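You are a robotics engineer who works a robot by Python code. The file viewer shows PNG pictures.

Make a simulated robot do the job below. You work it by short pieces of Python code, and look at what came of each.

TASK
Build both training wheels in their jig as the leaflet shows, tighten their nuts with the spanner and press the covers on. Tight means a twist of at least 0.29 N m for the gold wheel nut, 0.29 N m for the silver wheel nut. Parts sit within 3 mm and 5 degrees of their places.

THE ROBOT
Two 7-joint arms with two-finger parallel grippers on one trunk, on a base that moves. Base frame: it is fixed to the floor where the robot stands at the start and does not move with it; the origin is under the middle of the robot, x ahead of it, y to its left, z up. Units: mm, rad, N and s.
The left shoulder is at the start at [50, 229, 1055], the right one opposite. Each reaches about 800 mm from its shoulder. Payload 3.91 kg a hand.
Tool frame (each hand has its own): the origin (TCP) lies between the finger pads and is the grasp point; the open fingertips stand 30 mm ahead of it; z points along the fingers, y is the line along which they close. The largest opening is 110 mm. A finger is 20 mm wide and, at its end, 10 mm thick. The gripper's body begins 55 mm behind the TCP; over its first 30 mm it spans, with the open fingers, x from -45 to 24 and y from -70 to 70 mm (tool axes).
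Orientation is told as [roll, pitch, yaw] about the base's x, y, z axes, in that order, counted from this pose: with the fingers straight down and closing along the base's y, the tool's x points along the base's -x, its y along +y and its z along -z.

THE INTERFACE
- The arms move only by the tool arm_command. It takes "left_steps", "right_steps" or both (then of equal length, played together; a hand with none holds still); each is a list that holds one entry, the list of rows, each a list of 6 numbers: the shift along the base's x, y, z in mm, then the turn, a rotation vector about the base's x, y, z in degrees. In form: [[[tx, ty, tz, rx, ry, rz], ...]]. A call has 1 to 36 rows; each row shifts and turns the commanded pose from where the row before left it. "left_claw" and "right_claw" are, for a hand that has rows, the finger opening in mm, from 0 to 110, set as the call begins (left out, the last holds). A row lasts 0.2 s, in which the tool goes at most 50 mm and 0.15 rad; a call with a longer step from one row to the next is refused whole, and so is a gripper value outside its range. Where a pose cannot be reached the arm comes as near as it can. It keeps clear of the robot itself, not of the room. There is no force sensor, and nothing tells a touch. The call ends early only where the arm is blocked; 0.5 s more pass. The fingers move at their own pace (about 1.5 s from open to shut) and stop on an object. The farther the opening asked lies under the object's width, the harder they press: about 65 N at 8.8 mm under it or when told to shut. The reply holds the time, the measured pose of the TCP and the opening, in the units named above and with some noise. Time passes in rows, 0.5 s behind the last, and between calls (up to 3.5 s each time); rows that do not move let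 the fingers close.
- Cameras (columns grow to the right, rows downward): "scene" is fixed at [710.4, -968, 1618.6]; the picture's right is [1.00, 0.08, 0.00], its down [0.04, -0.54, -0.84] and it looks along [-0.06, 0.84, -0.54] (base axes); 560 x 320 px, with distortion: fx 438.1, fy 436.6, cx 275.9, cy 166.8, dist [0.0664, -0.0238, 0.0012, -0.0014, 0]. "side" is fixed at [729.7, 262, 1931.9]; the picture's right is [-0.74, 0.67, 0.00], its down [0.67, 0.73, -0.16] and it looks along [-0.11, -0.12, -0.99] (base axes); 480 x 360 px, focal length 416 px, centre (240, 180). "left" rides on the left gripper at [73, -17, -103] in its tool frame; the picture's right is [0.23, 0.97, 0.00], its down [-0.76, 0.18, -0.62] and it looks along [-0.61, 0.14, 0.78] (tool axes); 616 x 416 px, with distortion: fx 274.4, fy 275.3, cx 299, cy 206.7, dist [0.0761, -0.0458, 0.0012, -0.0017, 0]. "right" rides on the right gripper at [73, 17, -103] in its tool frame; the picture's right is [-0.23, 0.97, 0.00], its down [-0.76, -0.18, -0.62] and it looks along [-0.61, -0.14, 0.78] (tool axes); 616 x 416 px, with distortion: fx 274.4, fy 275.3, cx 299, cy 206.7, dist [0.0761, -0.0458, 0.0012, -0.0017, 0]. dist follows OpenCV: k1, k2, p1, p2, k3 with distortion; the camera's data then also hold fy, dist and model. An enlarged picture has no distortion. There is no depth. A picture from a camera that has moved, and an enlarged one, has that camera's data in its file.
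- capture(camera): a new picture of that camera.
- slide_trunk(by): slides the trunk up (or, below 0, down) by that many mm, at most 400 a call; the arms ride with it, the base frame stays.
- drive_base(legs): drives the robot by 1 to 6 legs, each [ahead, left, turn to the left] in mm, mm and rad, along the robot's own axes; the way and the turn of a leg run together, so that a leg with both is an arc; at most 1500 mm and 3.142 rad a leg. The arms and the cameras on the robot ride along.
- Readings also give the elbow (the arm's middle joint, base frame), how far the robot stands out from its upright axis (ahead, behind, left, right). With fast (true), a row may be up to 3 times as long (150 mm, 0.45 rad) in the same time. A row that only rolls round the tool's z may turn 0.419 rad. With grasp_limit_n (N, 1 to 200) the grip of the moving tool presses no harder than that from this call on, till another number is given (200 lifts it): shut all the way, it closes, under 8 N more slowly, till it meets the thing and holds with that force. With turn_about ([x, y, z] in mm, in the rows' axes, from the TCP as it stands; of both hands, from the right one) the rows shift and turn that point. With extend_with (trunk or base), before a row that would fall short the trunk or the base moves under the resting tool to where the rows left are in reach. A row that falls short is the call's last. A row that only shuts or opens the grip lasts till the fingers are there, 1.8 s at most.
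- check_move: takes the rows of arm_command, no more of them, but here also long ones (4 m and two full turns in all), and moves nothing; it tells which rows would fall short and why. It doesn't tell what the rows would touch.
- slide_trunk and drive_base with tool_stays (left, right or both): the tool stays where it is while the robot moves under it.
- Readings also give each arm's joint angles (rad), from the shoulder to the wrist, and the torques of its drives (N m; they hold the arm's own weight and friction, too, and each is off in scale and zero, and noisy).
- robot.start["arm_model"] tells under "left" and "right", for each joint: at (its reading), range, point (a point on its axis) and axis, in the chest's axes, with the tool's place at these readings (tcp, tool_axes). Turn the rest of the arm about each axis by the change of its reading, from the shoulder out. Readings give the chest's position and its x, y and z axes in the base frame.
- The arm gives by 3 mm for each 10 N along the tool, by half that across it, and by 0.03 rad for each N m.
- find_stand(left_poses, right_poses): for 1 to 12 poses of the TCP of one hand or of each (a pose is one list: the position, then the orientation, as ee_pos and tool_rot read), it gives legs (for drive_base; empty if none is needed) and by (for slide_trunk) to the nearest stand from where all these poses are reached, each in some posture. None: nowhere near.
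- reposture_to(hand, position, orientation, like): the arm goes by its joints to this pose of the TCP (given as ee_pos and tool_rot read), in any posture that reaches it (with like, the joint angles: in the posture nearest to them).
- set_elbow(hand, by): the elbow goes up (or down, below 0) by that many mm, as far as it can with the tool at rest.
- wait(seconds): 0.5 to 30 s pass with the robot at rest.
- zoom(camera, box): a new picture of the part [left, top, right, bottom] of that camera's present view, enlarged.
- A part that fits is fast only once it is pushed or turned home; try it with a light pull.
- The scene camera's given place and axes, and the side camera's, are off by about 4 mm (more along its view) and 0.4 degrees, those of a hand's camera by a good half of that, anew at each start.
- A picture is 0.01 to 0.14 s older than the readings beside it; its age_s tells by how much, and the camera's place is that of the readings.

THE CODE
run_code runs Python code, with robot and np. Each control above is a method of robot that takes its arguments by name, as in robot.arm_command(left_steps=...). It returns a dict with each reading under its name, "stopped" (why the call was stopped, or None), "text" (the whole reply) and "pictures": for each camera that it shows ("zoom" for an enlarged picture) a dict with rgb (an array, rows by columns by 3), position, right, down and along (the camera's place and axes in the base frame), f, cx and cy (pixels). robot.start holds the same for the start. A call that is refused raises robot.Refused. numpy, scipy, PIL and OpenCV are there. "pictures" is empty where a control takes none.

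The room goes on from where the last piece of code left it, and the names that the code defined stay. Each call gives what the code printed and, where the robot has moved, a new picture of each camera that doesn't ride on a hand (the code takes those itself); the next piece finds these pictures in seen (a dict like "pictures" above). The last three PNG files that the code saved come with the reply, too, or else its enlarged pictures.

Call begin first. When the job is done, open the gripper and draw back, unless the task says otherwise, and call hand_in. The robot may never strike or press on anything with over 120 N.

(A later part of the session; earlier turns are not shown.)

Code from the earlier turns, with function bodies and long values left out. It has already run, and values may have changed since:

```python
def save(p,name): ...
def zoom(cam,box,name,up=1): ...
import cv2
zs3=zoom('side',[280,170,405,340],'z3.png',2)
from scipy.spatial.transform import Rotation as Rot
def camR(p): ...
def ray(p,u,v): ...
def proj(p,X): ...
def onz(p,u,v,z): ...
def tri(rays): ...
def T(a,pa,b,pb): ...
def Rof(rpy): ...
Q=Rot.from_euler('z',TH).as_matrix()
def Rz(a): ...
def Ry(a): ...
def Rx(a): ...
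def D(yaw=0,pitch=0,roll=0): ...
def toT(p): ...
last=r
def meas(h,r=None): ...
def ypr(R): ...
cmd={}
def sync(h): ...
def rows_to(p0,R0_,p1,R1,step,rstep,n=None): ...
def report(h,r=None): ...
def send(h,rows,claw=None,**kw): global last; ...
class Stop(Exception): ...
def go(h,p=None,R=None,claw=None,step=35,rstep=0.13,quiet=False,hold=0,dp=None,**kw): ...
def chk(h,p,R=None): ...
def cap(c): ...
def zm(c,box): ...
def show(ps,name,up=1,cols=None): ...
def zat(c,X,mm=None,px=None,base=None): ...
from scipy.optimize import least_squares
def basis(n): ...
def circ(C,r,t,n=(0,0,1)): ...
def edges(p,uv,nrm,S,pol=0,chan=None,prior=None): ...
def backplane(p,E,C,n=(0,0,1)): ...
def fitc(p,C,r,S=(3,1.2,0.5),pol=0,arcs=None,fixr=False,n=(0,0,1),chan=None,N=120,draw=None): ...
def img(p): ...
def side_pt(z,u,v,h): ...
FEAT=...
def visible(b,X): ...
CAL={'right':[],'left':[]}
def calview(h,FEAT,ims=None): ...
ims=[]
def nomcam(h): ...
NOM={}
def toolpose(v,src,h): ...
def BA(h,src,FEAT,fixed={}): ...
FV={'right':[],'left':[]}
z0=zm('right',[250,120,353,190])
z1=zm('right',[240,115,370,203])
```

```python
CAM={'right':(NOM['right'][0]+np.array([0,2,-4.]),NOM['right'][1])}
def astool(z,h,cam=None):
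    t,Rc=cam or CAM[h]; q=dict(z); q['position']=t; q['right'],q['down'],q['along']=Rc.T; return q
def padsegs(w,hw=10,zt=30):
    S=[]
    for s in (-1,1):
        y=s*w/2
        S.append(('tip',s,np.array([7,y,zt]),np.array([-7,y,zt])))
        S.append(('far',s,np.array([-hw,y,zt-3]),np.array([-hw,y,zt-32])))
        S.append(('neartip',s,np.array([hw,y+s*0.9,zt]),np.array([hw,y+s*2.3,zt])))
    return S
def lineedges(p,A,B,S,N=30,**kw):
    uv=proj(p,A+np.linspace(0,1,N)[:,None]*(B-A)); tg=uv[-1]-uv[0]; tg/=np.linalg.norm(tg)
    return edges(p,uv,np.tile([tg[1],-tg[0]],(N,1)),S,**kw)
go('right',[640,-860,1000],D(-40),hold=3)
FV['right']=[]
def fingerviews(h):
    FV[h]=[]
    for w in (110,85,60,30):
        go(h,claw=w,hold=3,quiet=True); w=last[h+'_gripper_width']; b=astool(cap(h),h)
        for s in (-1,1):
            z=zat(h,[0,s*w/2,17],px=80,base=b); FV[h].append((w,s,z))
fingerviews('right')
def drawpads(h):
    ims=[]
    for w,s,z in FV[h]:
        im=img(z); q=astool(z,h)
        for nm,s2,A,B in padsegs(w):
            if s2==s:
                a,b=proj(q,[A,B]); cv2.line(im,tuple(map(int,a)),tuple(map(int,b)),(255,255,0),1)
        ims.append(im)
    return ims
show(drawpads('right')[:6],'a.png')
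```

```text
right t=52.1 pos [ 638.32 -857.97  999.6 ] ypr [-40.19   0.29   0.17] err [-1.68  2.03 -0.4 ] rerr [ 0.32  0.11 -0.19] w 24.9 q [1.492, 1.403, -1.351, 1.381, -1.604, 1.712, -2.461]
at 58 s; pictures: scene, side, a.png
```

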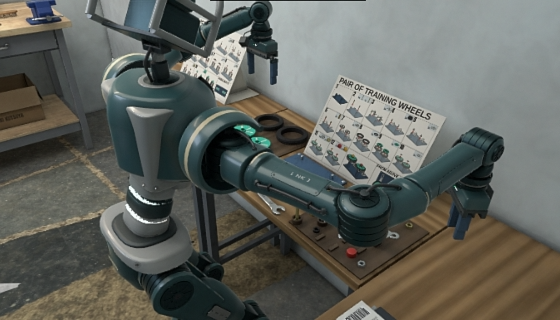

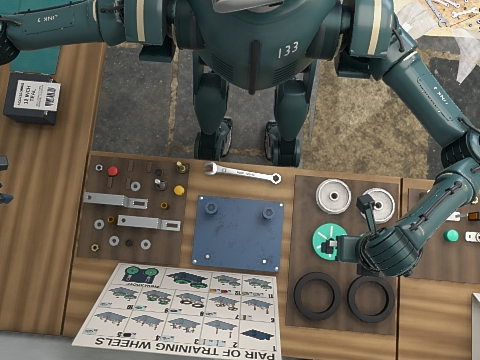

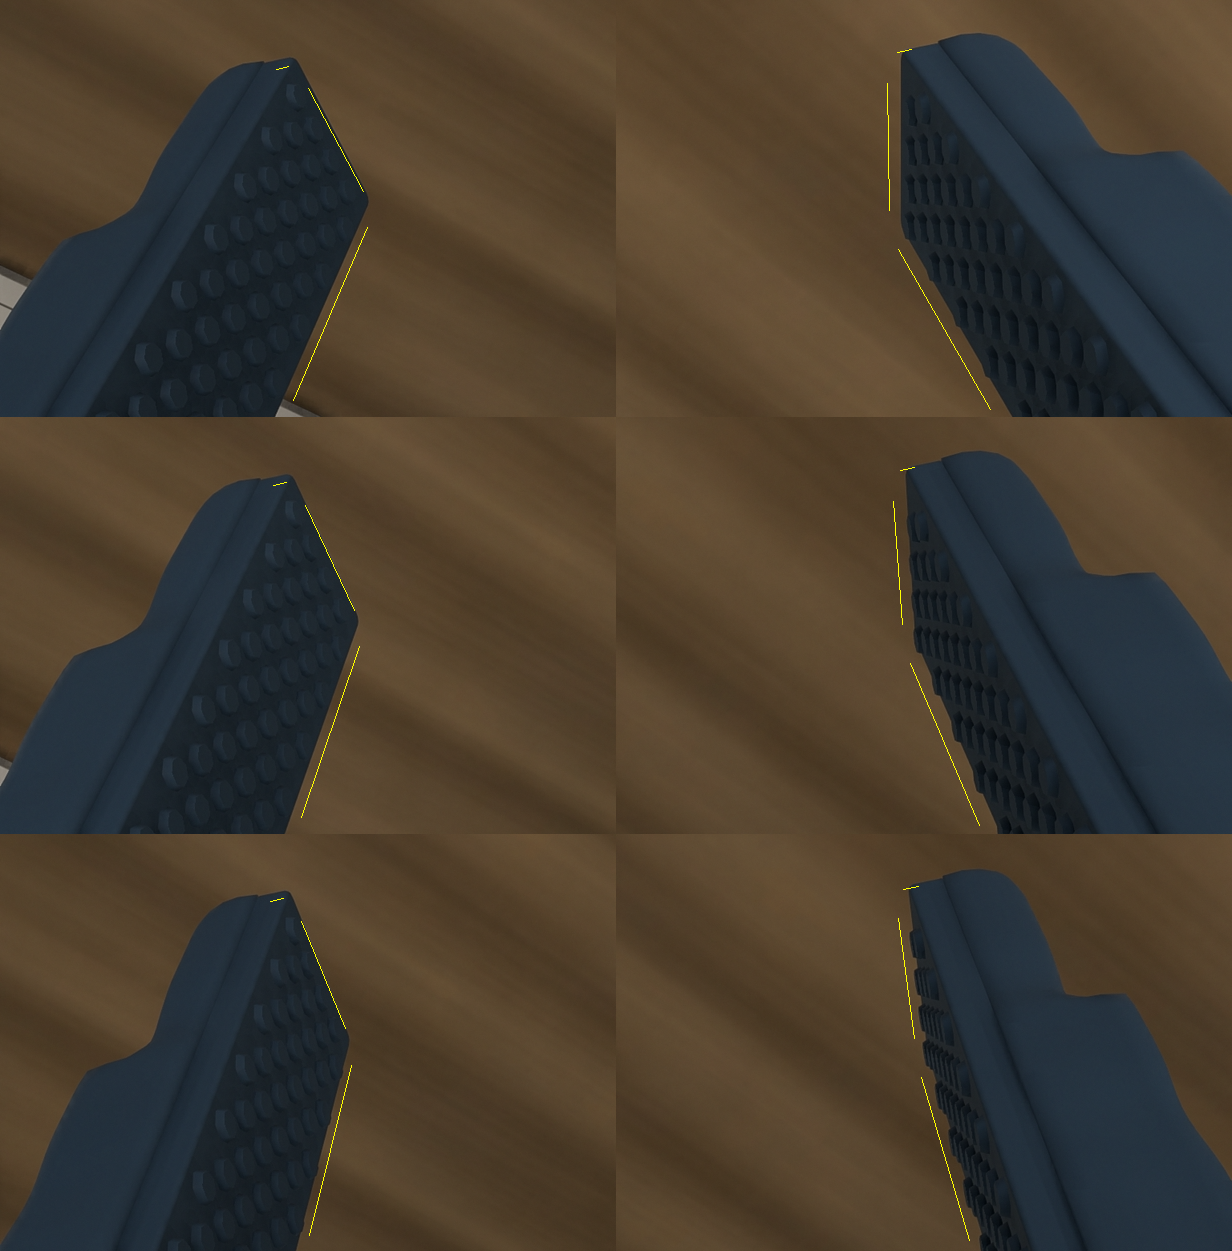

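```python
def padobs(h,S=16):
    O=[]; flip=1 if h=='right' else -1
    for w,s,z in FV[h]:
        q=astool(z,h)
        for nm,s2,A,B in padsegs(w):
            if s2!=s: continue
            if s*flip>0 and (nm=='far' or (nm=='tip' and w<80)): continue
            if nm=='far' and w<80: continue
            if nm=='tip' and w<50: continue
            E,b,ok=lineedges(q,A,B,S,N=12 if nm!='neartip' else 5,chan=[1,0,-1],prior=100)
            for e in E[ok&(b>5)]: O.append((nm,s,w,np.array([(e[0]-z['cx'])/z['f'],(e[1]-z['cy'])/z['f'],1])))
    return O
def padres(O,tc,Rc,hw,rho,zt=30):
    out=[]
    for nm,s,w,d in O:
        d=Rc@d; y=s*(w/2+rho)
        if nm=='tip': P=np.array([0,y,zt-rho]);L=np.array([1.,0,0]);ow=np.array([0,-s,1.])
        elif nm=='far': P=np.array([-hw+rho,y,0]);L=np.array([0,0,1.]);ow=np.array([-1,-s,0.])
        else: P=np.array([hw-rho,y,zt-rho]);L=np.array([0,1.,0]);ow=np.array([1,0,1.])
        n=np.cross(d,L);n/=np.linalg.norm(n);n*=np.sign(n@ow)
        out.append(n@(tc-P)-rho)
    return np.array(out)
def joint(h,FEAT,O,wpad=1.0,fixed={},verbose=True):
    keys=[k for k in FEAT if k not in fixed]; t,Rm=NOM[h]; V=CAL[h]; nk=len(keys)
    def f(x):
        Rc=Rm@Rot.from_rotvec(x[3:6]/200).as_matrix(); tc=t+x[:3]; out=[]
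        P=dict(zip(keys,x[14:14+3*nk].reshape(-1,3))); P.update(fixed); dv=x[14+3*nk:].reshape(-1,6)
        for v,e in zip(V,dv):
            p=v['ee'][0]+e[:3]; R=Rot.from_rotvec(e[3:]/200).as_matrix()@v['ee'][1]
            for k,o in v['obs'].items():
                c=(R@Rc).T@(P[k]-p-R@tc); out+=list((c[:2]-o*c[2])/0.12)
            out+=list(e[:3]/0.5)+list(e[3:]/200/np.radians(0.1))
            out+=list((p-v['cmd'][0]-x[8:11])/0.5)+list((Rot.from_matrix(R@v['cmd'][1].T).as_rotvec()-x[11:14]/200)/np.radians(0.12))
        pr=padres(O,tc,Rc,10+x[6],0.5+x[7]) if O else np.zeros(0)
        return np.r_[out,wpad*pr/0.15,x[:3]/3,x[3:6]/200/np.radians(0.3),x[6]/0.3,x[7]/0.3]
    x0=np.r_[np.zeros(14),np.array([FEAT[k][0] for k in keys],float).ravel(),np.zeros(6*len(V))]
    s=least_squares(f,x0,loss='soft_l1',f_scale=1.5); x=s.x; sd=np.sqrt(np.diag(np.linalg.pinv(s.jac.T@s.jac)))
    Rc=Rm@Rot.from_rotvec(x[3:6]/200).as_matrix(); tc=t+x[:3]
    print('t',tc,'sd',sd[:3],'drot',np.degrees(x[3:6]/200),np.degrees(sd[3:6]/200),'hw,rho',10+x[6],0.5+x[7],'cmd bias',x[8:11],'chi',np.std(s.fun))
    if O: print('pad rms',np.std(padres(O,tc,Rc,10+x[6],0.5+x[7])),len(O))
    P=dict(zip(keys,x[14:14+3*nk].reshape(-1,3))); print(P)
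    dv=x[14+3*nk:].reshape(-1,6)
    print('ee err sd',dv[:,:3].std(0),np.degrees(dv[:,3:].std(0)/200),'cmd err sd',np.std([v['ee'][0]+e[:3]-v['cmd'][0] for v,e in zip(V,dv)],0))
    return (tc,Rc),P
O=padobs('right')
c0,P0=joint('right',FEAT,[])
c1,P1=joint('right',FEAT,O)
```

```text
t [  71.87   18.32 -106.76] sd [0.48 0.35 0.78] drot [-0.16  0.03 -0.17] [0.09 0.1  0.13] hw,rho 10.0 0.5 cmd bias [-0.87  1.42  0.65] chi 0.6501099573449657
{'w1': array([ 575.96, -597.23,  808.4 ]), 'w2': array([ 686.88, -681.8 ,  807.61]), 'w3': array([ 726.86, -636.04,  807.78]), 'w4': array([ 729.3 , -550.74,  808.  ]), 's1': array([ 624.6 , -505.94,  849.65]), 's2': array([ 672.19, -639.94,  848.81])}
ee err sd [0.38 0.58 0.27] [0.07 0.06 0.06] cmd err sd [0.39 0.43 0.26]
t [  72.13   18.25 -105.95] sd [0.25 0.18 0.41] drot [-0.24  0.13 -0.39] [0.07 0.06 0.04] hw,rho 10.059153083998448 1.4168865613272987 cmd bias [-0.89  1.38  0.65] chi 0.7166233171091049
pad rms 0.11261581404600236 117
{'w1': array([ 575.9 , -597.6 ,  808.19]), 'w2': array([ 686.96, -681.58,  807.5 ]), 'w3': array([ 726.67, -635.75,  807.67]), 'w4': array([ 728.83, -550.6 ,  807.73]), 's1': array([ 624.08, -506.16,  849.06]), 's2': array([ 672.19, -639.86,  848.35])}
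ee err sd [0.42 0.62 0.25] [0.08 0.05 0.06] cmd err sd [0.37 0.43 0.29]
at 58 s; pictures: none, as the robot has not moved
```

```python
def padonly(h,O,rho=0.5,prior=None):
    t,Rm=NOM[h]
    def f(x):
        Rc=Rm@Rot.from_rotvec(x[3:6]/200).as_matrix()
        return np.r_[padres([(a,s,w+x[7],d) for a,s,w,d in O],t+x[:3],Rc,10+x[6],rho)/0.05,x[3:6]/200/np.radians(0.3),x[6]/0.5,x[7]/1]
    s=least_squares(f,np.zeros(8),loss='soft_l1'); x=s.x; sd=np.sqrt(np.diag(np.linalg.pinv(s.jac.T@s.jac)))
    print('t',t+x[:3],sd[:3],'drot',np.degrees(x[3:6]/200),np.degrees(sd[3:6]/200),'hw',10+x[6],'dw',x[7],sd[6:],'rms',np.std(s.fun[:-5])*0.05)
    g={}
    for o,r_ in zip(O,s.fun): g.setdefault(o[:3],[]).append(r_*0.05)
    for k in g: print(k,np.round(g[k],2))
padonly('right',O)
```

```text
t [  73.08   18.65 -107.64] [0.28 0.25 0.3 ] drot [-0.25  0.08 -0.42] [0.14 0.07 0.02] hw 9.891205246007534 dw 1.7192454367570045 [0.02 0.11] rms 0.04096394232246861
('tip', -1, 110.0) [0.   0.   0.01 0.01 0.   0.01 0.01 0.01 0.01 0.02 0.02 0.02]
('far', -1, 110.0) [0.03 0.02 0.02 0.02 0.02 0.02 0.02 0.02 0.03 0.03 0.03 0.03]
('neartip', -1, 110.0) [-0.01 -0.01 -0.    0.   -0.  ]
('tip', 1, 110.0) [0.01 0.01 0.01 0.   0.   0.01 0.01 0.   0.   0.   0.01 0.01]
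('neartip', 1, 110.0) [-0.24 -0.05  0.02  0.03]
('tip', -1, 84.8) [-0.06 -0.06 -0.06 -0.06 -0.06 -0.06 -0.06 -0.06 -0.06 -0.05 -0.05 -0.05]
('far', -1, 84.8) [-0.03 -0.03 -0.03 -0.03 -0.02 -0.03 -0.03 -0.03 -0.03 -0.03 -0.03 -0.03]
('neartip', -1, 84.8) [0.01 0.01 0.   0.   0.01]
('tip', 1, 84.8) [-0.05 -0.04  0.1  -0.01 -0.05  0.06  0.06 -0.05 -0.03  0.08 -0.04 -0.05]
('neartip', 1, 84.8) [-0.09  0.01  0.04]
('tip', -1, 59.9) [0.03 0.04 0.03 0.03 0.04 0.04 0.04 0.04 0.04 0.04 0.04 0.04]
('neartip', -1, 59.9) [-0.   -0.   -0.01 -0.01 -0.  ]
('neartip', 1, 59.9) [-0.06  0.02  0.03]
('neartip', -1, 29.9) [0.01 0.01 0.02 0.02 0.01]
('neartip', 1, 29.9) [-0.07  0.01  0.02]
at 58 s; pictures: none, as the robot has not moved
```

```python
CAM['right']=(np.array([72.4,18.4,-106.7]),NOM['right'][1]@Rot.from_rotvec(np.radians([-0.23,0.09,-0.38])).as_matrix())
cmd['right']=(cmd['right'][0]+np.array([-0.9,1.4,0.65]),cmd['right'][1])
go('right',[560,-700,1000],D(0),claw=60)
go('left',[640,-10,960],D(0),hold=3)
b=cap('left'); show(b,'a.png',2)
for n,v in dict(h1=[450.11,330.94,828.58],h2=[381.04,428.4,828.32],g1=[539.6,412.28,826.6],g2=[474.32,502.15,827.85]).items(): print(n,Q.T@v)
print(side_pt(zs3,372,532,825),side_pt(zs3,601,544,825))
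show([zat('left',Q.T@[450.11,330.94,820],mm=110),zat('left',Q.T@[539.6,412.28,820],mm=110)],'b.png')
```

```text
right t=60.1 pos [ 559.8  -700.18  999.  ] ypr [ 0.2   0.29 -0.11] err [-0.2  -0.18 -1.  ] rerr [-0.12  0.29  0.2 ] w 59.7 q [1.436, 1.553, -1.3, 2.1, -1.501, 1.695, -2.588] 
left t=61.7 pos [638.03  -8.78 961.1 ] ypr [-0.09  0.    0.  ] err [-1.97  1.22  1.1 ] rerr [ 0.    0.   -0.09] w 110.1 q [1.4, 1.105, -1.356, 1.943, 1.522, -1.655, 0.817] 
h1 [555.33 -61.06 828.58]
h2 [570.46  57.43 828.32]
g1 [676.26 -61.76 826.6 ]
g2 [689.04  48.58 827.85]
[819.85 -92.32 825.  ] [814.81  46.98 825.  ]
at 62 s; pictures: scene, side, a.png, b.png
```

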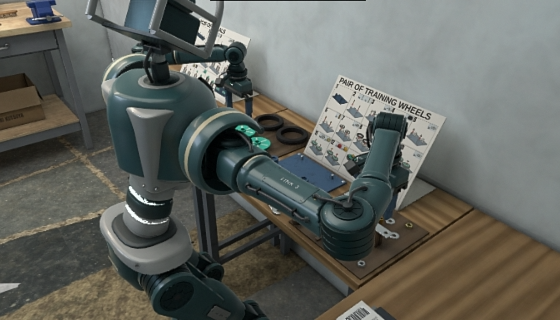

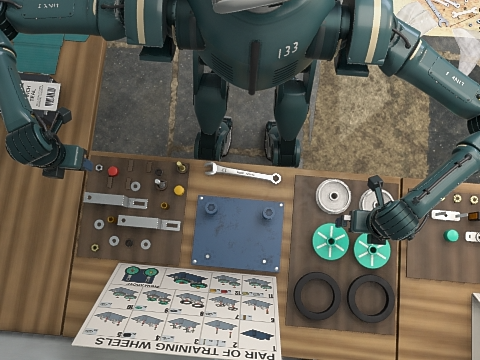

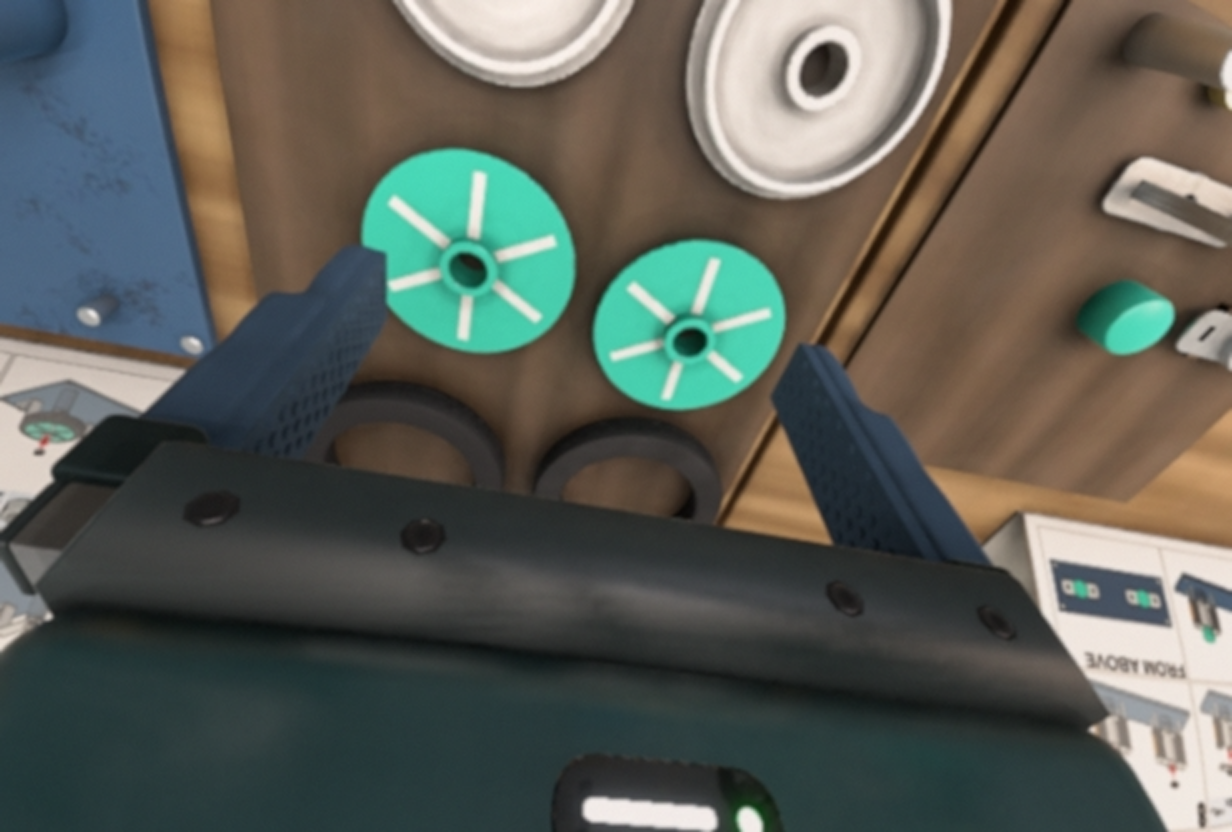

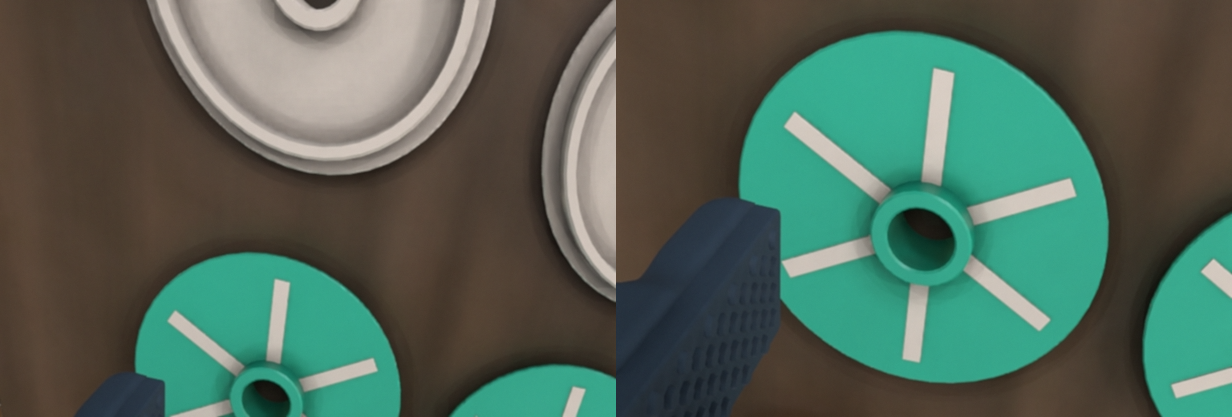

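```python
FEATL={'g1':([678,-61,819],47.5),'g2':([690,49,819],47.5),'h1':([557,-61,808],47.5),'h2':([572,58,808],47.5)}
def calviewL(h,FEAT,ims=None):
    b=cap(h); obs={}
    for k,(X,r) in FEAT.items():
        if not visible(b,X): continue
        z=zat(h,X,mm=125,base=b); im=img(z)
        f=fitc(z,X,r,S=(7,2.5,0.9),pol=-1,draw=im,chan=[0,1,0])
        if f and f['inl']>0.5 and abs(f['r']-r)<1.5:
            c=camR(z)@(f['C']-z['position']); obs[k]=c[:2]/c[2]; print(k,f)
            if ims is not None: ims.append(im[::2,::2])
    CAL[h].append(dict(cam=(b['position'],camR(b).T),ee=meas(h),cmd=cmd[h],obs=obs))
ims=[]
for p_,y,pi,ro in [([600,-10,960],0,0,0),([620,-40,930],0,0,0),([620,-20,960],45,0,0),([630,10,950],90,0,0),([630,-20,990],90,-10,10),([620,-10,960],-45,0,0),([630,-30,950],-90,0,0),([650,-30,950],-135,0,0),([640,0,960],-180,0,0),([660,0,1000],-180,-15,0),([630,-20,1000],-90,15,0),([600,0,990],0,15,0),([620,0,950],0,0,15),([620,-30,950],0,0,-15)]:
    go('left',p_,D(y,pi,ro),hold=3); calviewL('left',FEATL,ims)
show(ims[:24],'a.png',cols=4)
```

```text
left t=62.8 pos [598.19  -8.82 960.2 ] ypr [-0.09  0.    0.  ] err [-1.81  1.18  0.2 ] rerr [ 0.    0.   -0.09] w 110.1 q [1.377, 1.199, -1.342, 2.098, 1.534, -1.648, 0.881] 
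g1 {'C': array([681.33, -59.37, 819.  ]), 'r': 48.106061574141975, 'inl': np.float64(0.56), 'rms': 0.09}
g2 {'C': array([694.14,  50.99, 819.  ]), 'r': 47.94293832137724, 'inl': np.float64(0.57), 'rms': 0.075}
left t=63.9 pos [618.64 -39.18 930.5 ] ypr [-0.09  0.    0.  ] err [-1.36  0.82  0.5 ] rerr [ 0.    0.   -0.09] w 110.1 q [1.33, 1.072, -1.377, 2.032, 1.459, -1.604, 0.937] 
g1 {'C': array([682.45, -59.88, 819.  ]), 'r': 48.30290665985543, 'inl': np.float64(0.55), 'rms': 0.091}
g2 {'C': array([695.57,  51.19, 819.  ]), 'r': 48.35135510412222, 'inl': np.float64(0.61), 'rms': 0.068}
left t=66.0 pos [618.53 -19.65 960.1 ] ypr [44.89  0.   -0.06] err [-1.47  0.35  0.1 ] rerr [-0.04 -0.04 -0.11] w 110.1 q [1.361, 1.121, -1.321, 2.028, 1.513, -1.662, 1.67] 
g1 {'C': array([680.04, -57.7 , 819.  ]), 'r': 47.93619551844451, 'inl': np.float64(0.81), 'rms': 0.08}
g2 {'C': array([693.46,  52.87, 819.  ]), 'r': 48.17202425021209, 'inl': np.float64(0.64), 'rms': 0.084}
left t=68.1 pos [629.34   9.4  950.  ] ypr [90.27  0.11  0.11] err [-0.66 -0.6   0.  ] rerr [-0.11  0.11  0.27] w 110.1 q [1.309, 1.164, -1.29, 1.958, 1.492, -1.646, 2.346] 
g2 {'C': array([691.6 ,  53.03, 819.  ]), 'r': 48.04558956672851, 'inl': np.float64(0.54), 'rms': 0.078}
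left t=69.2 pos [629.37 -19.97 991.8 ] ypr [ 89.81 -10.2    9.97] err [-0.63  0.03  1.8 ] rerr [ 0.2  -0.03 -0.19] w 110.1 q [1.513, 0.946, -1.421, 1.855, 1.595, -1.925, 2.489] 
g2 {'C': array([693.23,  53.9 , 819.  ]), 'r': 48.27588058496724, 'inl': np.float64(0.68), 'rms': 0.08}
left t=73.7 pos [619.03 -11.28 961.  ] ypr [-44.89  -0.23   0.11] err [-0.97 -1.28  1.  ] rerr [-0.08 -0.24  0.11] w 110.1 q [1.52, 1.154, -1.506, 2.019, 1.56, -1.593, 0.073] 
g2 {'C': array([694.54,  48.82, 819.  ]), 'r': 48.094454919492925, 'inl': np.float64(0.63), 'rms': 0.089}
left t=75.8 pos [630.12 -30.98 950.5 ] ypr [-89.98  -0.06  -0.23] err [ 0.12 -0.98  0.5 ] rerr [-0.06  0.23  0.02] w 110.1 q [1.48, 1.079, -1.491, 1.984, 1.534, -1.588, -0.674] 
g1 {'C': array([679.54, -62.89, 819.  ]), 'r': 47.91157571131794, 'inl': np.float64(0.72), 'rms': 0.089}
left t=77.9 pos [649.84 -32.28 951.1 ] ypr [-135.19   -0.17   -0.23] err [-0.16 -2.28  1.1 ] rerr [ 0.04  0.28 -0.19] w 110.1 q [1.504, 1.031, -1.518, 1.902, 1.541, -1.581, -1.496] 
g1 {'C': array([677.86, -61.84, 819.  ]), 'r': 47.88174764384397, 'inl': np.float64(0.88), 'rms': 0.078}
left t=80.0 pos [638.55  -0.83 960.8 ] ypr [-179.99   -0.29   -0.06] err [-1.45 -0.83  0.8 ] rerr [0.06 0.29 0.01] w 110.1 q [1.497, 1.124, -1.478, 1.929, 1.552, -1.611, -2.344] 
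g1 {'C': array([675.49, -59.1 , 819.  ]), 'r': 47.85827587891929, 'inl': np.float64(0.88), 'rms': 0.073}
left t=81.3 pos [ 658.28   -2.13 1000.7 ] ypr [179.95 -15.07  -0.17] err [-1.72 -2.13  0.7 ] rerr [ 0.17  0.07 -0.1 ] w 110.1 q [1.58, 0.948, -1.485, 1.625, 1.749, -1.866, -2.436] 
left t=84.6 pos [ 628.87  -19.92 1000.2 ] ypr [-89.87  15.01  -0.11] err [-1.13  0.08  0.2 ] rerr [0.01 0.11 0.16] w 110.1 q [1.618, 0.976, -1.531, 1.995, 1.487, -1.855, -0.579] 
g1 {'C': array([679.25, -62.18, 819.  ]), 'r': 47.95140264490701, 'inl': np.float64(0.95), 'rms': 0.08}
g2 {'C': array([692.09,  48.13, 819.  ]), 'r': 47.68958747274243, 'inl': np.float64(1.0), 'rms': 0.043}
left t=87.9 pos [599.36  -1.34 989.1 ] ypr [-0.03 15.07 -0.06] err [-0.64 -1.34 -0.9 ] rerr [-0.06  0.07 -0.01] w 110.1 q [1.627, 1.103, -1.578, 1.888, 1.798, -1.791, 0.803] 
g1 {'C': array([683.43, -59.55, 819.  ]), 'r': 48.04159427819816, 'inl': np.float64(0.7), 'rms': 0.086}
g2 {'C': array([696.15,  50.72, 819.  ]), 'r': 47.863221039686294, 'inl': np.float64(0.64), 'rms': 0.084}
left t=89.2 pos [618.86  -2.15 949.3 ] ypr [-0.14 -0.23 14.78] err [-1.14 -2.15 -0.7 ] rerr [-0.22 -0.23 -0.14] w 110.1 q [1.6, 1.054, -1.649, 2.04, 1.41, -1.728, 0.967] 
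g1 {'C': array([682.46, -61.4 , 819.  ]), 'r': 48.163293943884405, 'inl': np.float64(0.56), 'rms': 0.077}
g2 {'C': array([695.95,  49.21, 819.  ]), 'r': 48.13164479761233, 'inl': np.float64(0.62), 'rms': 0.084}
left t=91.5 pos [619.29 -30.94 951.2 ] ypr [ -0.2   -0.06 -14.78] err [-0.71 -0.94  1.2 ] rerr [ 0.22 -0.06 -0.2 ] w 110.1 q [1.484, 1.218, -1.511, 1.995, 1.723, -1.386, 0.749] 
g1 {'C': array([682.35, -60.09, 819.  ]), 'r': 48.31315432922462, 'inl': np.float64(0.51), 'rms': 0.09}
g2 {'C': array([695.1 ,  50.93, 819.  ]), 'r': 48.389318938420054, 'inl': np.float64(0.57), 'rms': 0.068}
at 92 s; pictures: scene, side, a.png
```

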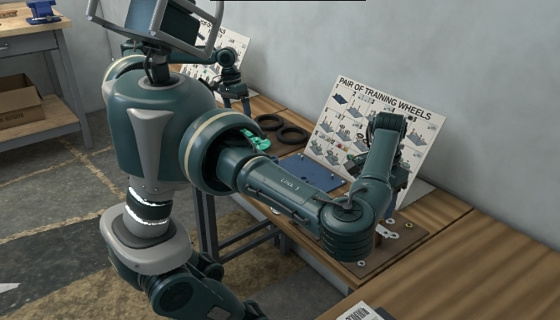

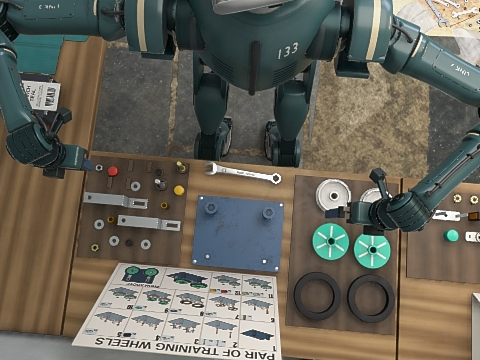

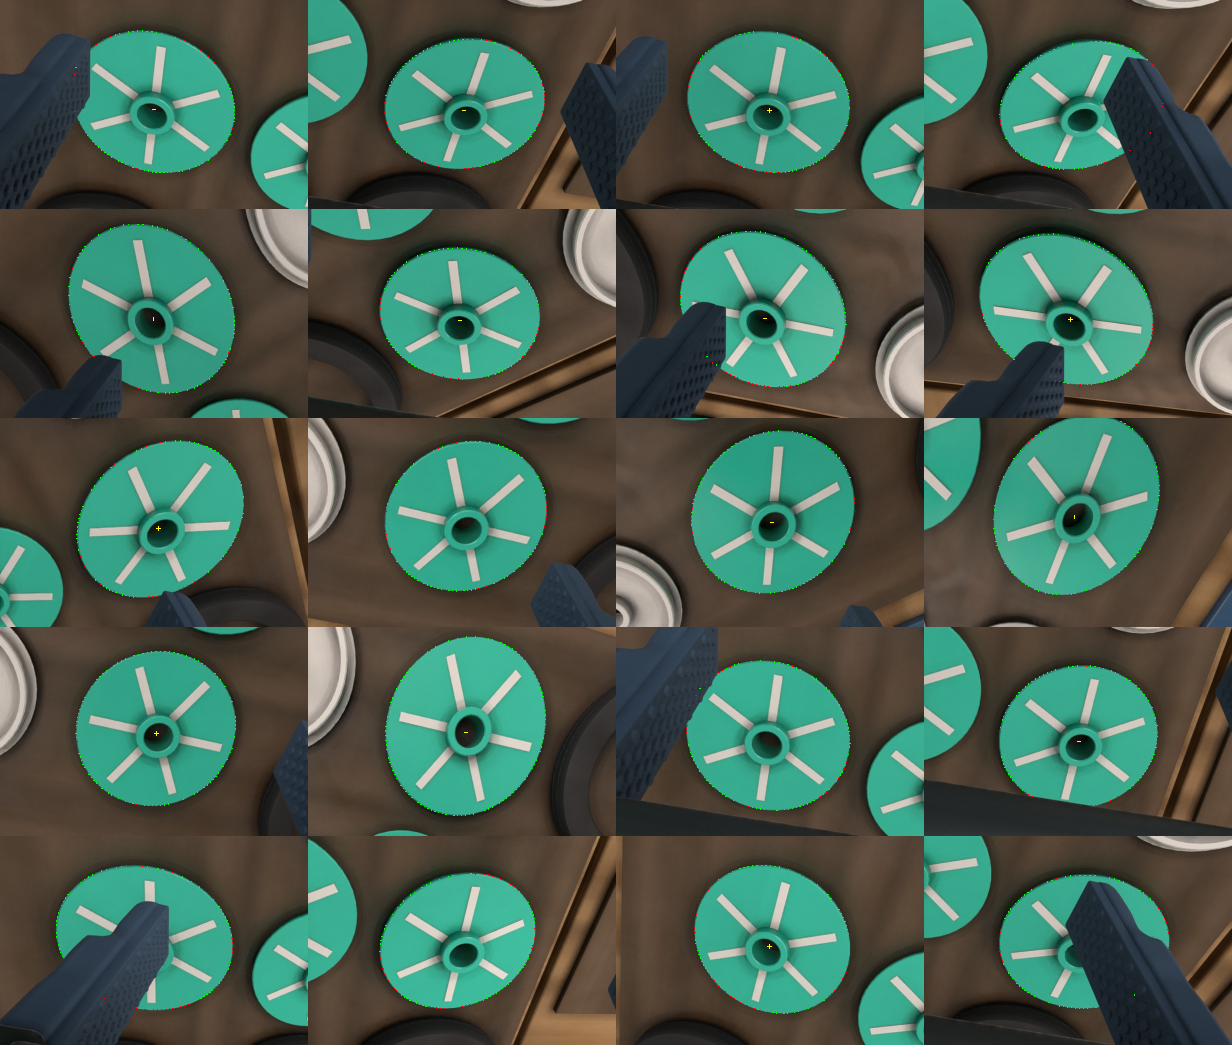

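```python
NOM['left']=nomcam('left')
CAM['left']=NOM['left']
go('left',[660,190,1010],D(0),hold=3)
fingerviews('left')
FL={k:FEATL[k] for k in ('g1','g2')}
c0,P0L=joint('left',FL,[])
CAM['left']=c0
OL=padobs('left',S=22)
padonly('left',OL)
show(drawpads('left')[:6],'a.png')
```

```text
t [  72.8   -17.06 -103.2 ] [0.73 0.88 0.6 ] rot sd [0.07 0.1  0.06]
left t=93.6 pos [ 658.14  190.09 1009.9 ] ypr [-0.32 -0.06 -0.06] err [-1.86  0.09 -0.1 ] rerr [-0.06 -0.06 -0.32] w 110.1 q [1.607, 1.311, -1.445, 1.492, 1.569, -1.728, 0.169] 
t [  73.21  -16.75 -103.37] sd [0.97 0.88 1.16] drot [ 0.57  0.21 -0.34] [0.2  0.18 0.19] hw,rho 10.0 0.5 cmd bias [-1.   -0.78  0.48] chi 0.7141721108669397
{'g1': array([678.45, -58.87, 819.08]), 'g2': array([690.8 ,  51.47, 818.25])}
ee err sd [0.36 0.48 0.34] [0.04 0.07 0.05] cmd err sd [0.32 0.68 0.39]
t [  74.5   -17.41 -105.27] [0.46 0.27 0.34] drot [ 0.61  0.18 -0.11] [0.21 0.09 0.03] hw 9.82794995484064 dw 2.234170447432293 [0.03 0.12] rms 0.3723108191986943
('tip', -1, 110.1) [-0.01 -0.01 -0.01  0.    0.01  0.01  0.02  0.    0.01  0.02  0.06  0.03]
('neartip', -1, 110.1) [ 0.38  0.11 -0.01 -0.01 -0.02]
('tip', 1, 110.1) [0.   0.01 0.02 0.02 0.02 0.02 0.01 0.01 0.01 0.01 0.01 0.02]
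('far', 1, 110.1) [0.06 0.04 0.04 0.04 0.04 0.03 0.03 2.64 2.98]
('neartip', 1, 110.1) [-0.14  0.    0.05  0.04  0.05]
('tip', -1, 84.7) [-0.03 -0.01  0.06 -0.03 -0.03  0.04 -0.02 -0.04 -0.01  0.04 -0.05 -0.05]
('neartip', -1, 84.7) [-0. -0. -0. -0. -0.]
('tip', 1, 84.7) [-0.14 -0.14 -0.14 -0.13 -0.13 -0.13 -0.13 -0.13 -0.13 -0.13 -0.13 -0.13]
('far', 1, 84.7) [-0.03 -0.03  0.01 -0.06 -0.05 -0.04 -0.07 -0.05 -0.1  -0.09 -0.1 ]
('neartip', 1, 84.7) [-0.14 -0.01  0.03  0.03]
('neartip', -1, 60.0) [-0.02 -0.01 -0.01 -0.01 -0.  ]
('tip', 1, 60.0) [0.05 0.06 0.06 0.06 0.06 0.07 0.06 0.06 0.05 0.06 0.06 0.07]
('neartip', 1, 60.0) [-0.1   0.    0.02  0.02]
('neartip', -1, 30.0) [-0.01 -0.    0.   -0.01 -0.01]
('neartip', 1, 30.0) [-0.1  -0.01  0.02  0.02]
at 99 s; pictures: scene, side, a.png
```

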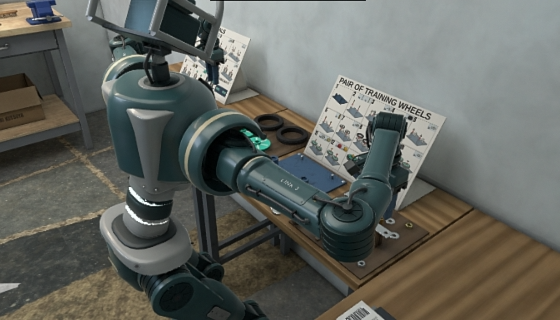

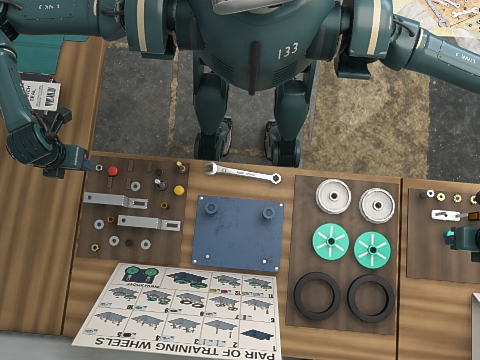

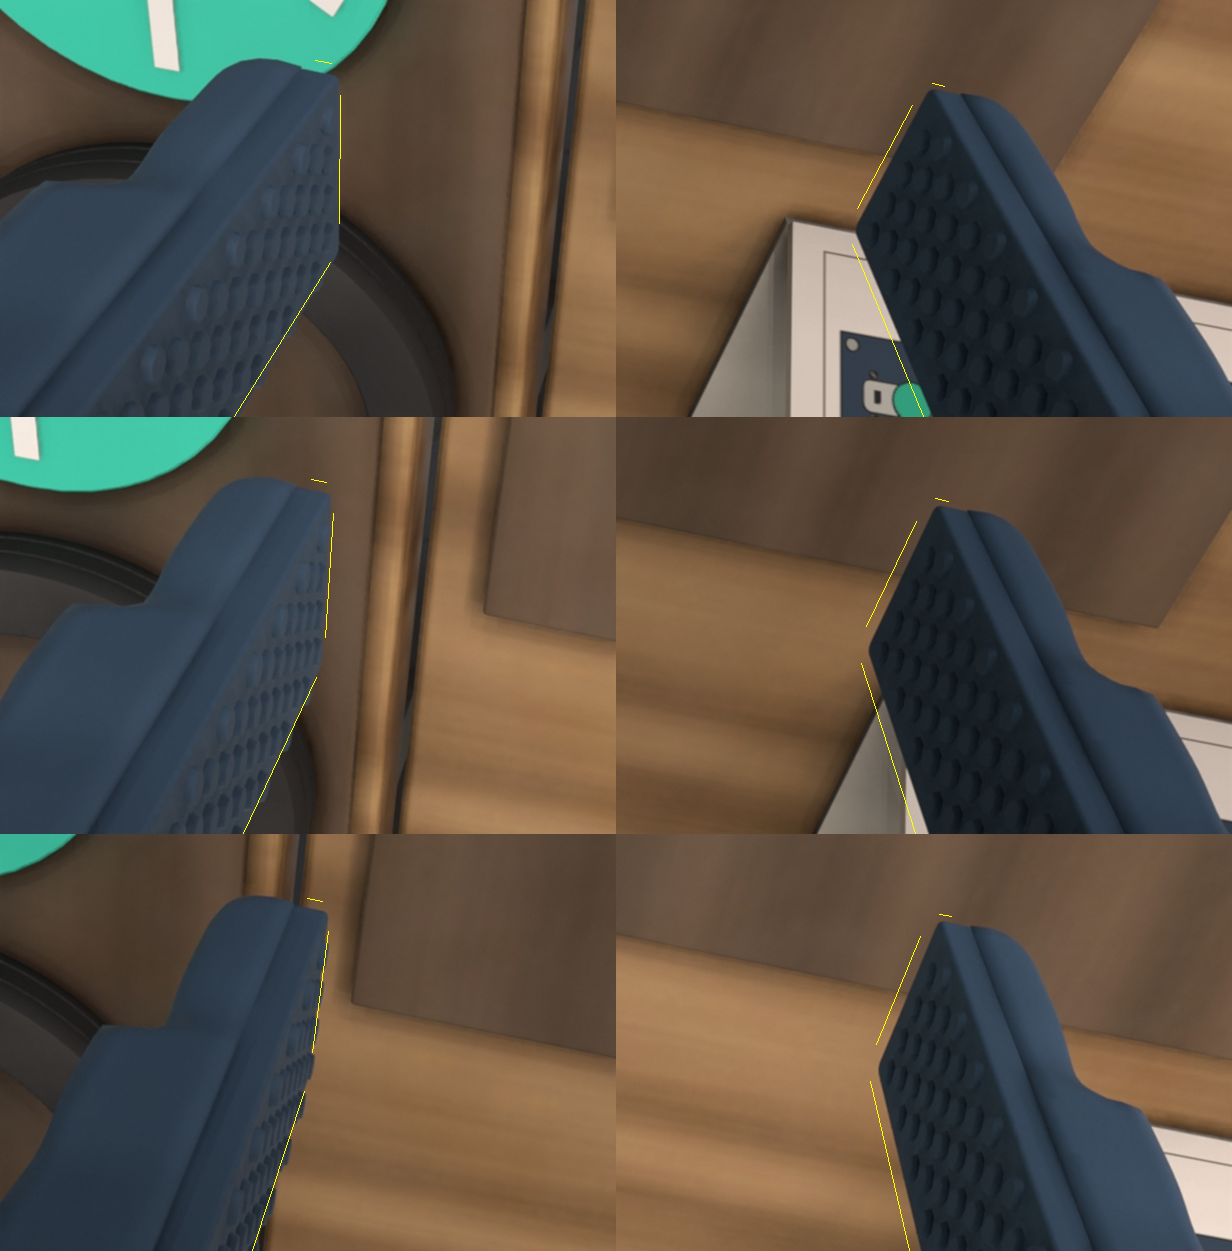

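```python
c1,P1L=joint('left',FL,OL)
CAM['left']=(c1[0]+np.array([0.2,0,-0.6]),c1[1])
cmd['left']=(cmd['left'][0]+np.array([-1.0,-0.7,0.5]),cmd['left'][1])
go('left',[600,-20,1000],D(0),claw=60)
def pose(h,w=0.5):
    p,R=meas(h); pc,Rc=cmd[h]
    if np.linalg.norm(p-pc)>2.5: return p,R
    return p+(pc-p)*w, Rot.from_rotvec(0.4*Rot.from_matrix(Rc@R.T).as_rotvec()).as_matrix()@R
def fix(z,h,P=None):
    p,R=P or pose(h); t,Rc=CAM[h]; q=dict(z); q['position']=p+R@t; q['right'],q['down'],q['along']=(R@Rc).T; q['tool']=(p,R); q['h']=h; return q
BASE={}
def base(h):
    if h not in BASE: BASE[h]=cap(h)
    return fix(BASE[h],h)
def view(h,X,mm=45):
    b=base(h); uv=proj(b,X)[0]; px=max(69.4,mm*b['f']/np.dot(np.array(X)-b['position'],b['along'])); hh=px/2; hw=hh*616/416
    u=np.clip(uv[0],hw,616-hw); v=np.clip(uv[1],hh,416-hh)
    return fix(zm(h,[u-hw,v-hh,u+hw,v+hh]),h)
def full(h): return fix(cap(h),h)
def hexpts(C,af,ang,ts):
    # points on the six sides; ang = direction of a corner
    R_=af/np.sqrt(3); V=[np.array(C,float)+R_*np.array([np.cos(np.radians(ang+60*k)),np.sin(np.radians(ang+60*k)),0]) for k in range(7)]
    return [(V[k]+(V[k+1]-V[k])*ts[0],V[k]+(V[k+1]-V[k])*ts[1]) for k in range(6)]
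def drawpoly(im,p,P,col=(255,255,0),closed=True):
    cv2.polylines(im,[np.round((proj(p,P)-0.5)*8).astype(np.int32)],closed,col,1,cv2.LINE_AA,3)
def drawcirc(im,p,C,r,col=(255,255,0),n=(0,0,1)): drawpoly(im,p,circ(C,r,np.linspace(0,2*np.pi,60),n),col)
def drawhex(im,p,C,af,ang,col=(255,255,0)): drawpoly(im,p,[a for a,b in hexpts(C,af,ang,(0,1))],col)
def bright(im,g=1.8): return np.clip(255*(im/255.)**(1/g),0,255).astype(np.uint8)
POST={'R':np.array([618,-381,864.]),'L':np.array([618,-231,864.])}
PV={'R':[],'L':[]}; ims=[]
for nm,p_,y in [('R',[640,-382,935],0),('R',[618,-400,935],-90),('R',[600,-382,935],-180),('L',[600,-232,935],-180),('L',[618,-250,935],-90),('L',[640,-232,935],0)]:
    go('right',p_,D(y),hold=3,quiet=True)
    z=view('right',POST[nm],45); PV[nm].append(z); im=bright(img(z)); print(nm,fitc(z,POST[nm],16,S=(3,1.5,0.5),draw=im)); ims.append(im)
show(ims,'a.png')
```

```text
t [  73.64  -17.68 -102.62] sd [0.34 0.24 0.53] drot [ 0.37  0.33 -0.13] [0.13 0.08 0.04] hw,rho 10.048241949194898 1.589154743524607 cmd bias [-1.01 -0.78  0.48] chi 1.6871518034257915
pad rms 0.3966729873556588 117
{'g1': array([678.2 , -58.94, 819.17]), 'g2': array([690.72,  51.13, 818.81])}
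ee err sd [0.4  0.46 0.37] [0.04 0.07 0.05] cmd err sd [0.34 0.69 0.39]
left t=102.0 pos [599.83 -17.67 997.7 ] ypr [-0.32 -0.06 -0.06] err [-0.17  2.33 -2.3 ] rerr [-0.06 -0.06 -0.32] w 60.3 q [1.611, 1.175, -1.471, 2.093, 1.651, -1.677, 0.911] 
R {'C': array([ 619.24, -380.57,  864.  ]), 'r': 15.534476649018545, 'inl': np.float64(0.68), 'rms': 0.07}
R {'C': array([ 619.76, -380.24,  864.  ]), 'r': 15.63013831952894, 'inl': np.float64(0.76), 'rms': 0.073}
R {'C': array([ 620.19, -380.76,  864.  ]), 'r': 15.590346107869493, 'inl': np.float64(0.88), 'rms': 0.069}
L {'C': array([ 620.86, -231.  ,  864.  ]), 'r': 15.531376387117646, 'inl': np.float64(0.88), 'rms': 0.07}
L {'C': array([ 620.66, -230.8 ,  864.  ]), 'r': 15.447553090228125, 'inl': np.float64(0.78), 'rms': 0.051}
L {'C': array([ 619.56, -231.02,  864.  ]), 'r': 15.5867429432401, 'inl': np.float64(0.87), 'rms': 0.063}
at 120 s; pictures: scene, side, a.png
```

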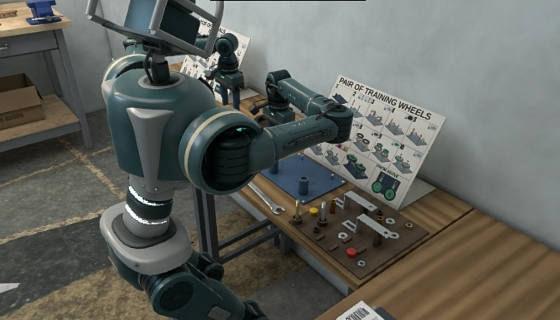

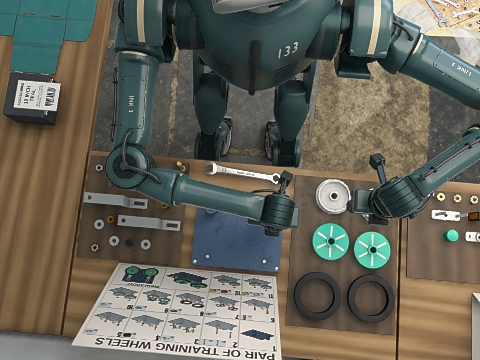

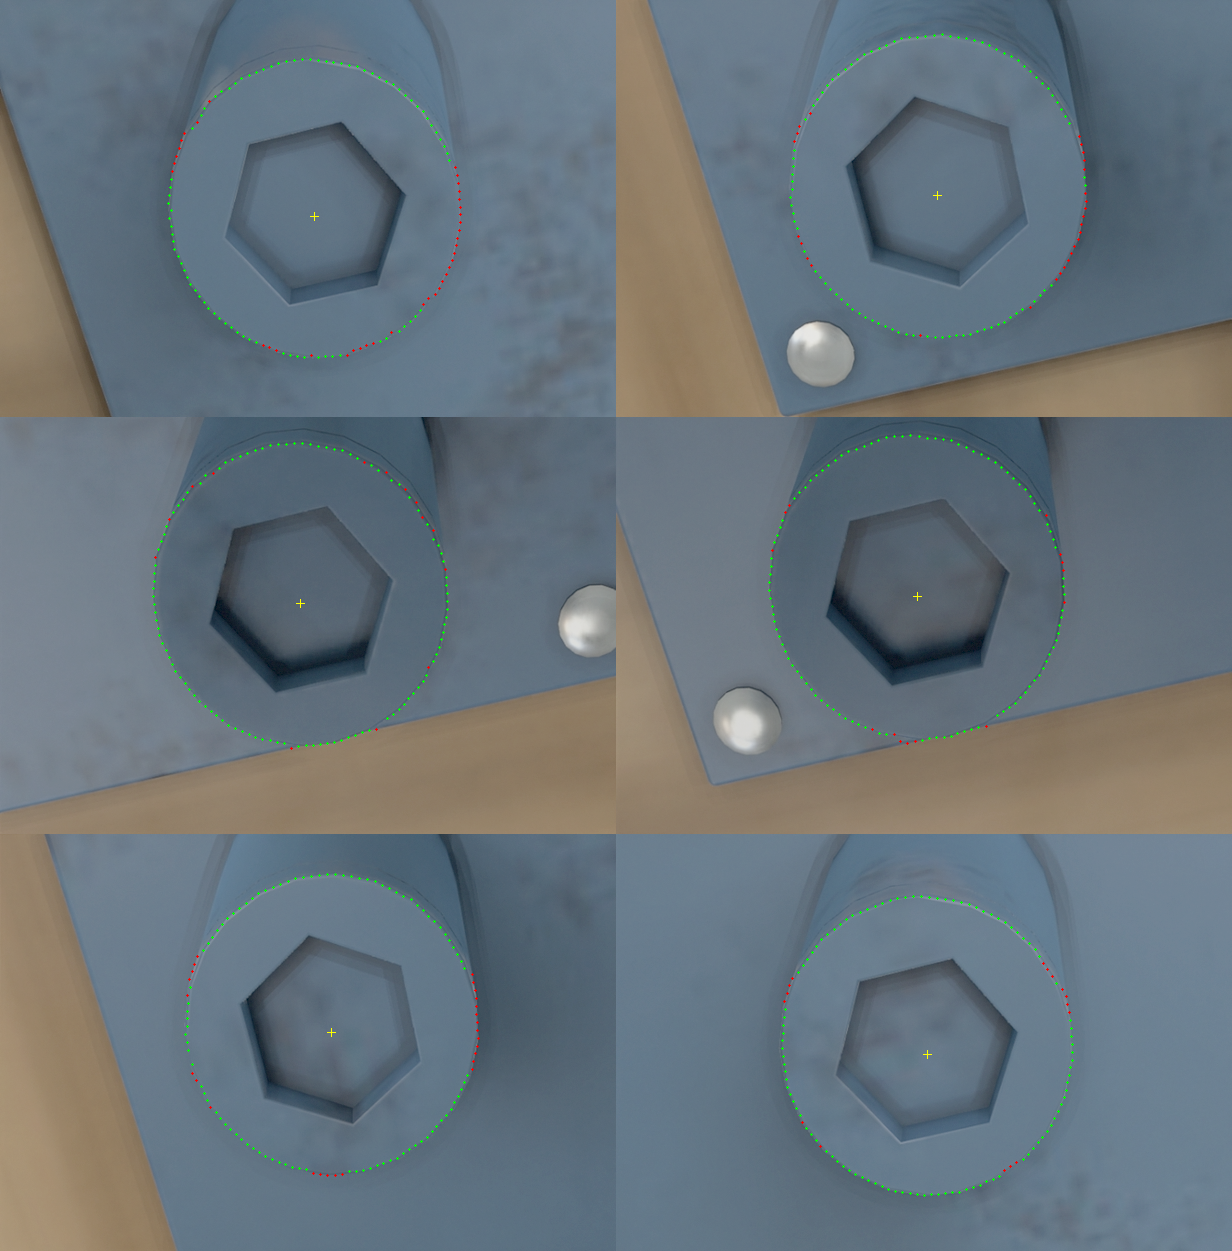

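```python
def hexfrom(z,pts,zz):
    X=backplane(z,np.array(pts,float),[0,0,zz])[:,:2]
    a=np.arctan2(*(X-X.mean(0)).T[::-1]); a0=np.angle(np.exp(6j*a).mean())/6
    def f(q):
        k=np.round((a-q[3])/(np.pi/3)); t=q[3]+k*np.pi/3
        return (X-q[:2]-q[2]*np.c_[np.cos(t),np.sin(t)]).ravel()
    s=least_squares(f,[*X.mean(0),10,a0]); q=s.x
    return np.r_[q[:2],zz],q[2]*np.sqrt(3),np.degrees(q[3])%60,np.std(s.fun)
HC=[[(249,144),(342,122),(405,194),(378,285),(290,304),(225,237)],[(915,97),(1008,127),(1028,223),(960,287),(870,261),(846,163)],[(233,529),(327,506),(393,579),(365,672),(276,692),(210,624)],[(850,521),(945,499),(1009,573),(983,666),(893,686),(826,616)],[(309,936),(401,966),(420,1060),(353,1124),(264,1098),(240,1002)],[(860,982),(953,959),(1017,1031),(990,1121),(901,1142),(836,1074)]]
rs={'R':[],'L':[]}
for k,(z,c) in enumerate(zip(PV['R']+PV['L'],HC)):
    o=hexfrom(z,np.array(c)-[616*(k%2),417*(k//2)],865); print(o); d=o[0]-z['position']; rs['R' if k<3 else 'L'].append((z['position'],d/np.linalg.norm(d)))
for k in rs: print(k,tri(rs[k]))
GB=np.array([515.5,-474,883.]); SB=np.array([566.5,-525,883.])
BV=[];ims=[]
for p_,y in [([560,-474,945],0),([515,-520,945],-90),([570,-565,945],-90),([520,-525,945],-180)]:
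    go('right',p_,D(y),hold=3,quiet=True)
    for B in (GB,SB):
        z=view('right',B-[0,0,45],75); BV.append(z); ims.append(bright(img(z)))
show(ims[:4],'a.png'); show(ims[4:],'b.png')
```

```text
(array([ 618.88, -380.4 ,  865.  ]), np.float64(17.225776566528978), np.float64(30.12078908760019), np.float64(0.04816340457728521))
(array([ 619.86, -379.9 ,  865.  ]), np.float64(17.496037309132106), np.float64(29.836231448081087), np.float64(0.09910334410338058))
(array([ 620.59, -380.9 ,  865.  ]), np.float64(17.342051732387997), np.float64(30.290457516014456), np.float64(0.04189025522711794))
(array([ 621.24, -231.21,  865.  ]), np.float64(17.347000535138505), np.float64(29.91607258909661), np.float64(0.06903772748532862))
(array([ 620.73, -230.53,  865.  ]), np.float64(17.331196994417475), np.float64(29.942651294811053), np.float64(0.08793774533528585))
(array([ 619.13, -230.98,  865.  ]), np.float64(17.27963465005255), np.float64(30.182538615938302), np.float64(0.05545124213120499))
R (array([ 619.7 , -380.65,  862.23]), [0.01, 0.09, 0.1])
L (array([ 620.29, -231.2 ,  861.93]), [0.32, 0.29, 0.27])
at 130 s; pictures: scene, side, a.png, b.png
```

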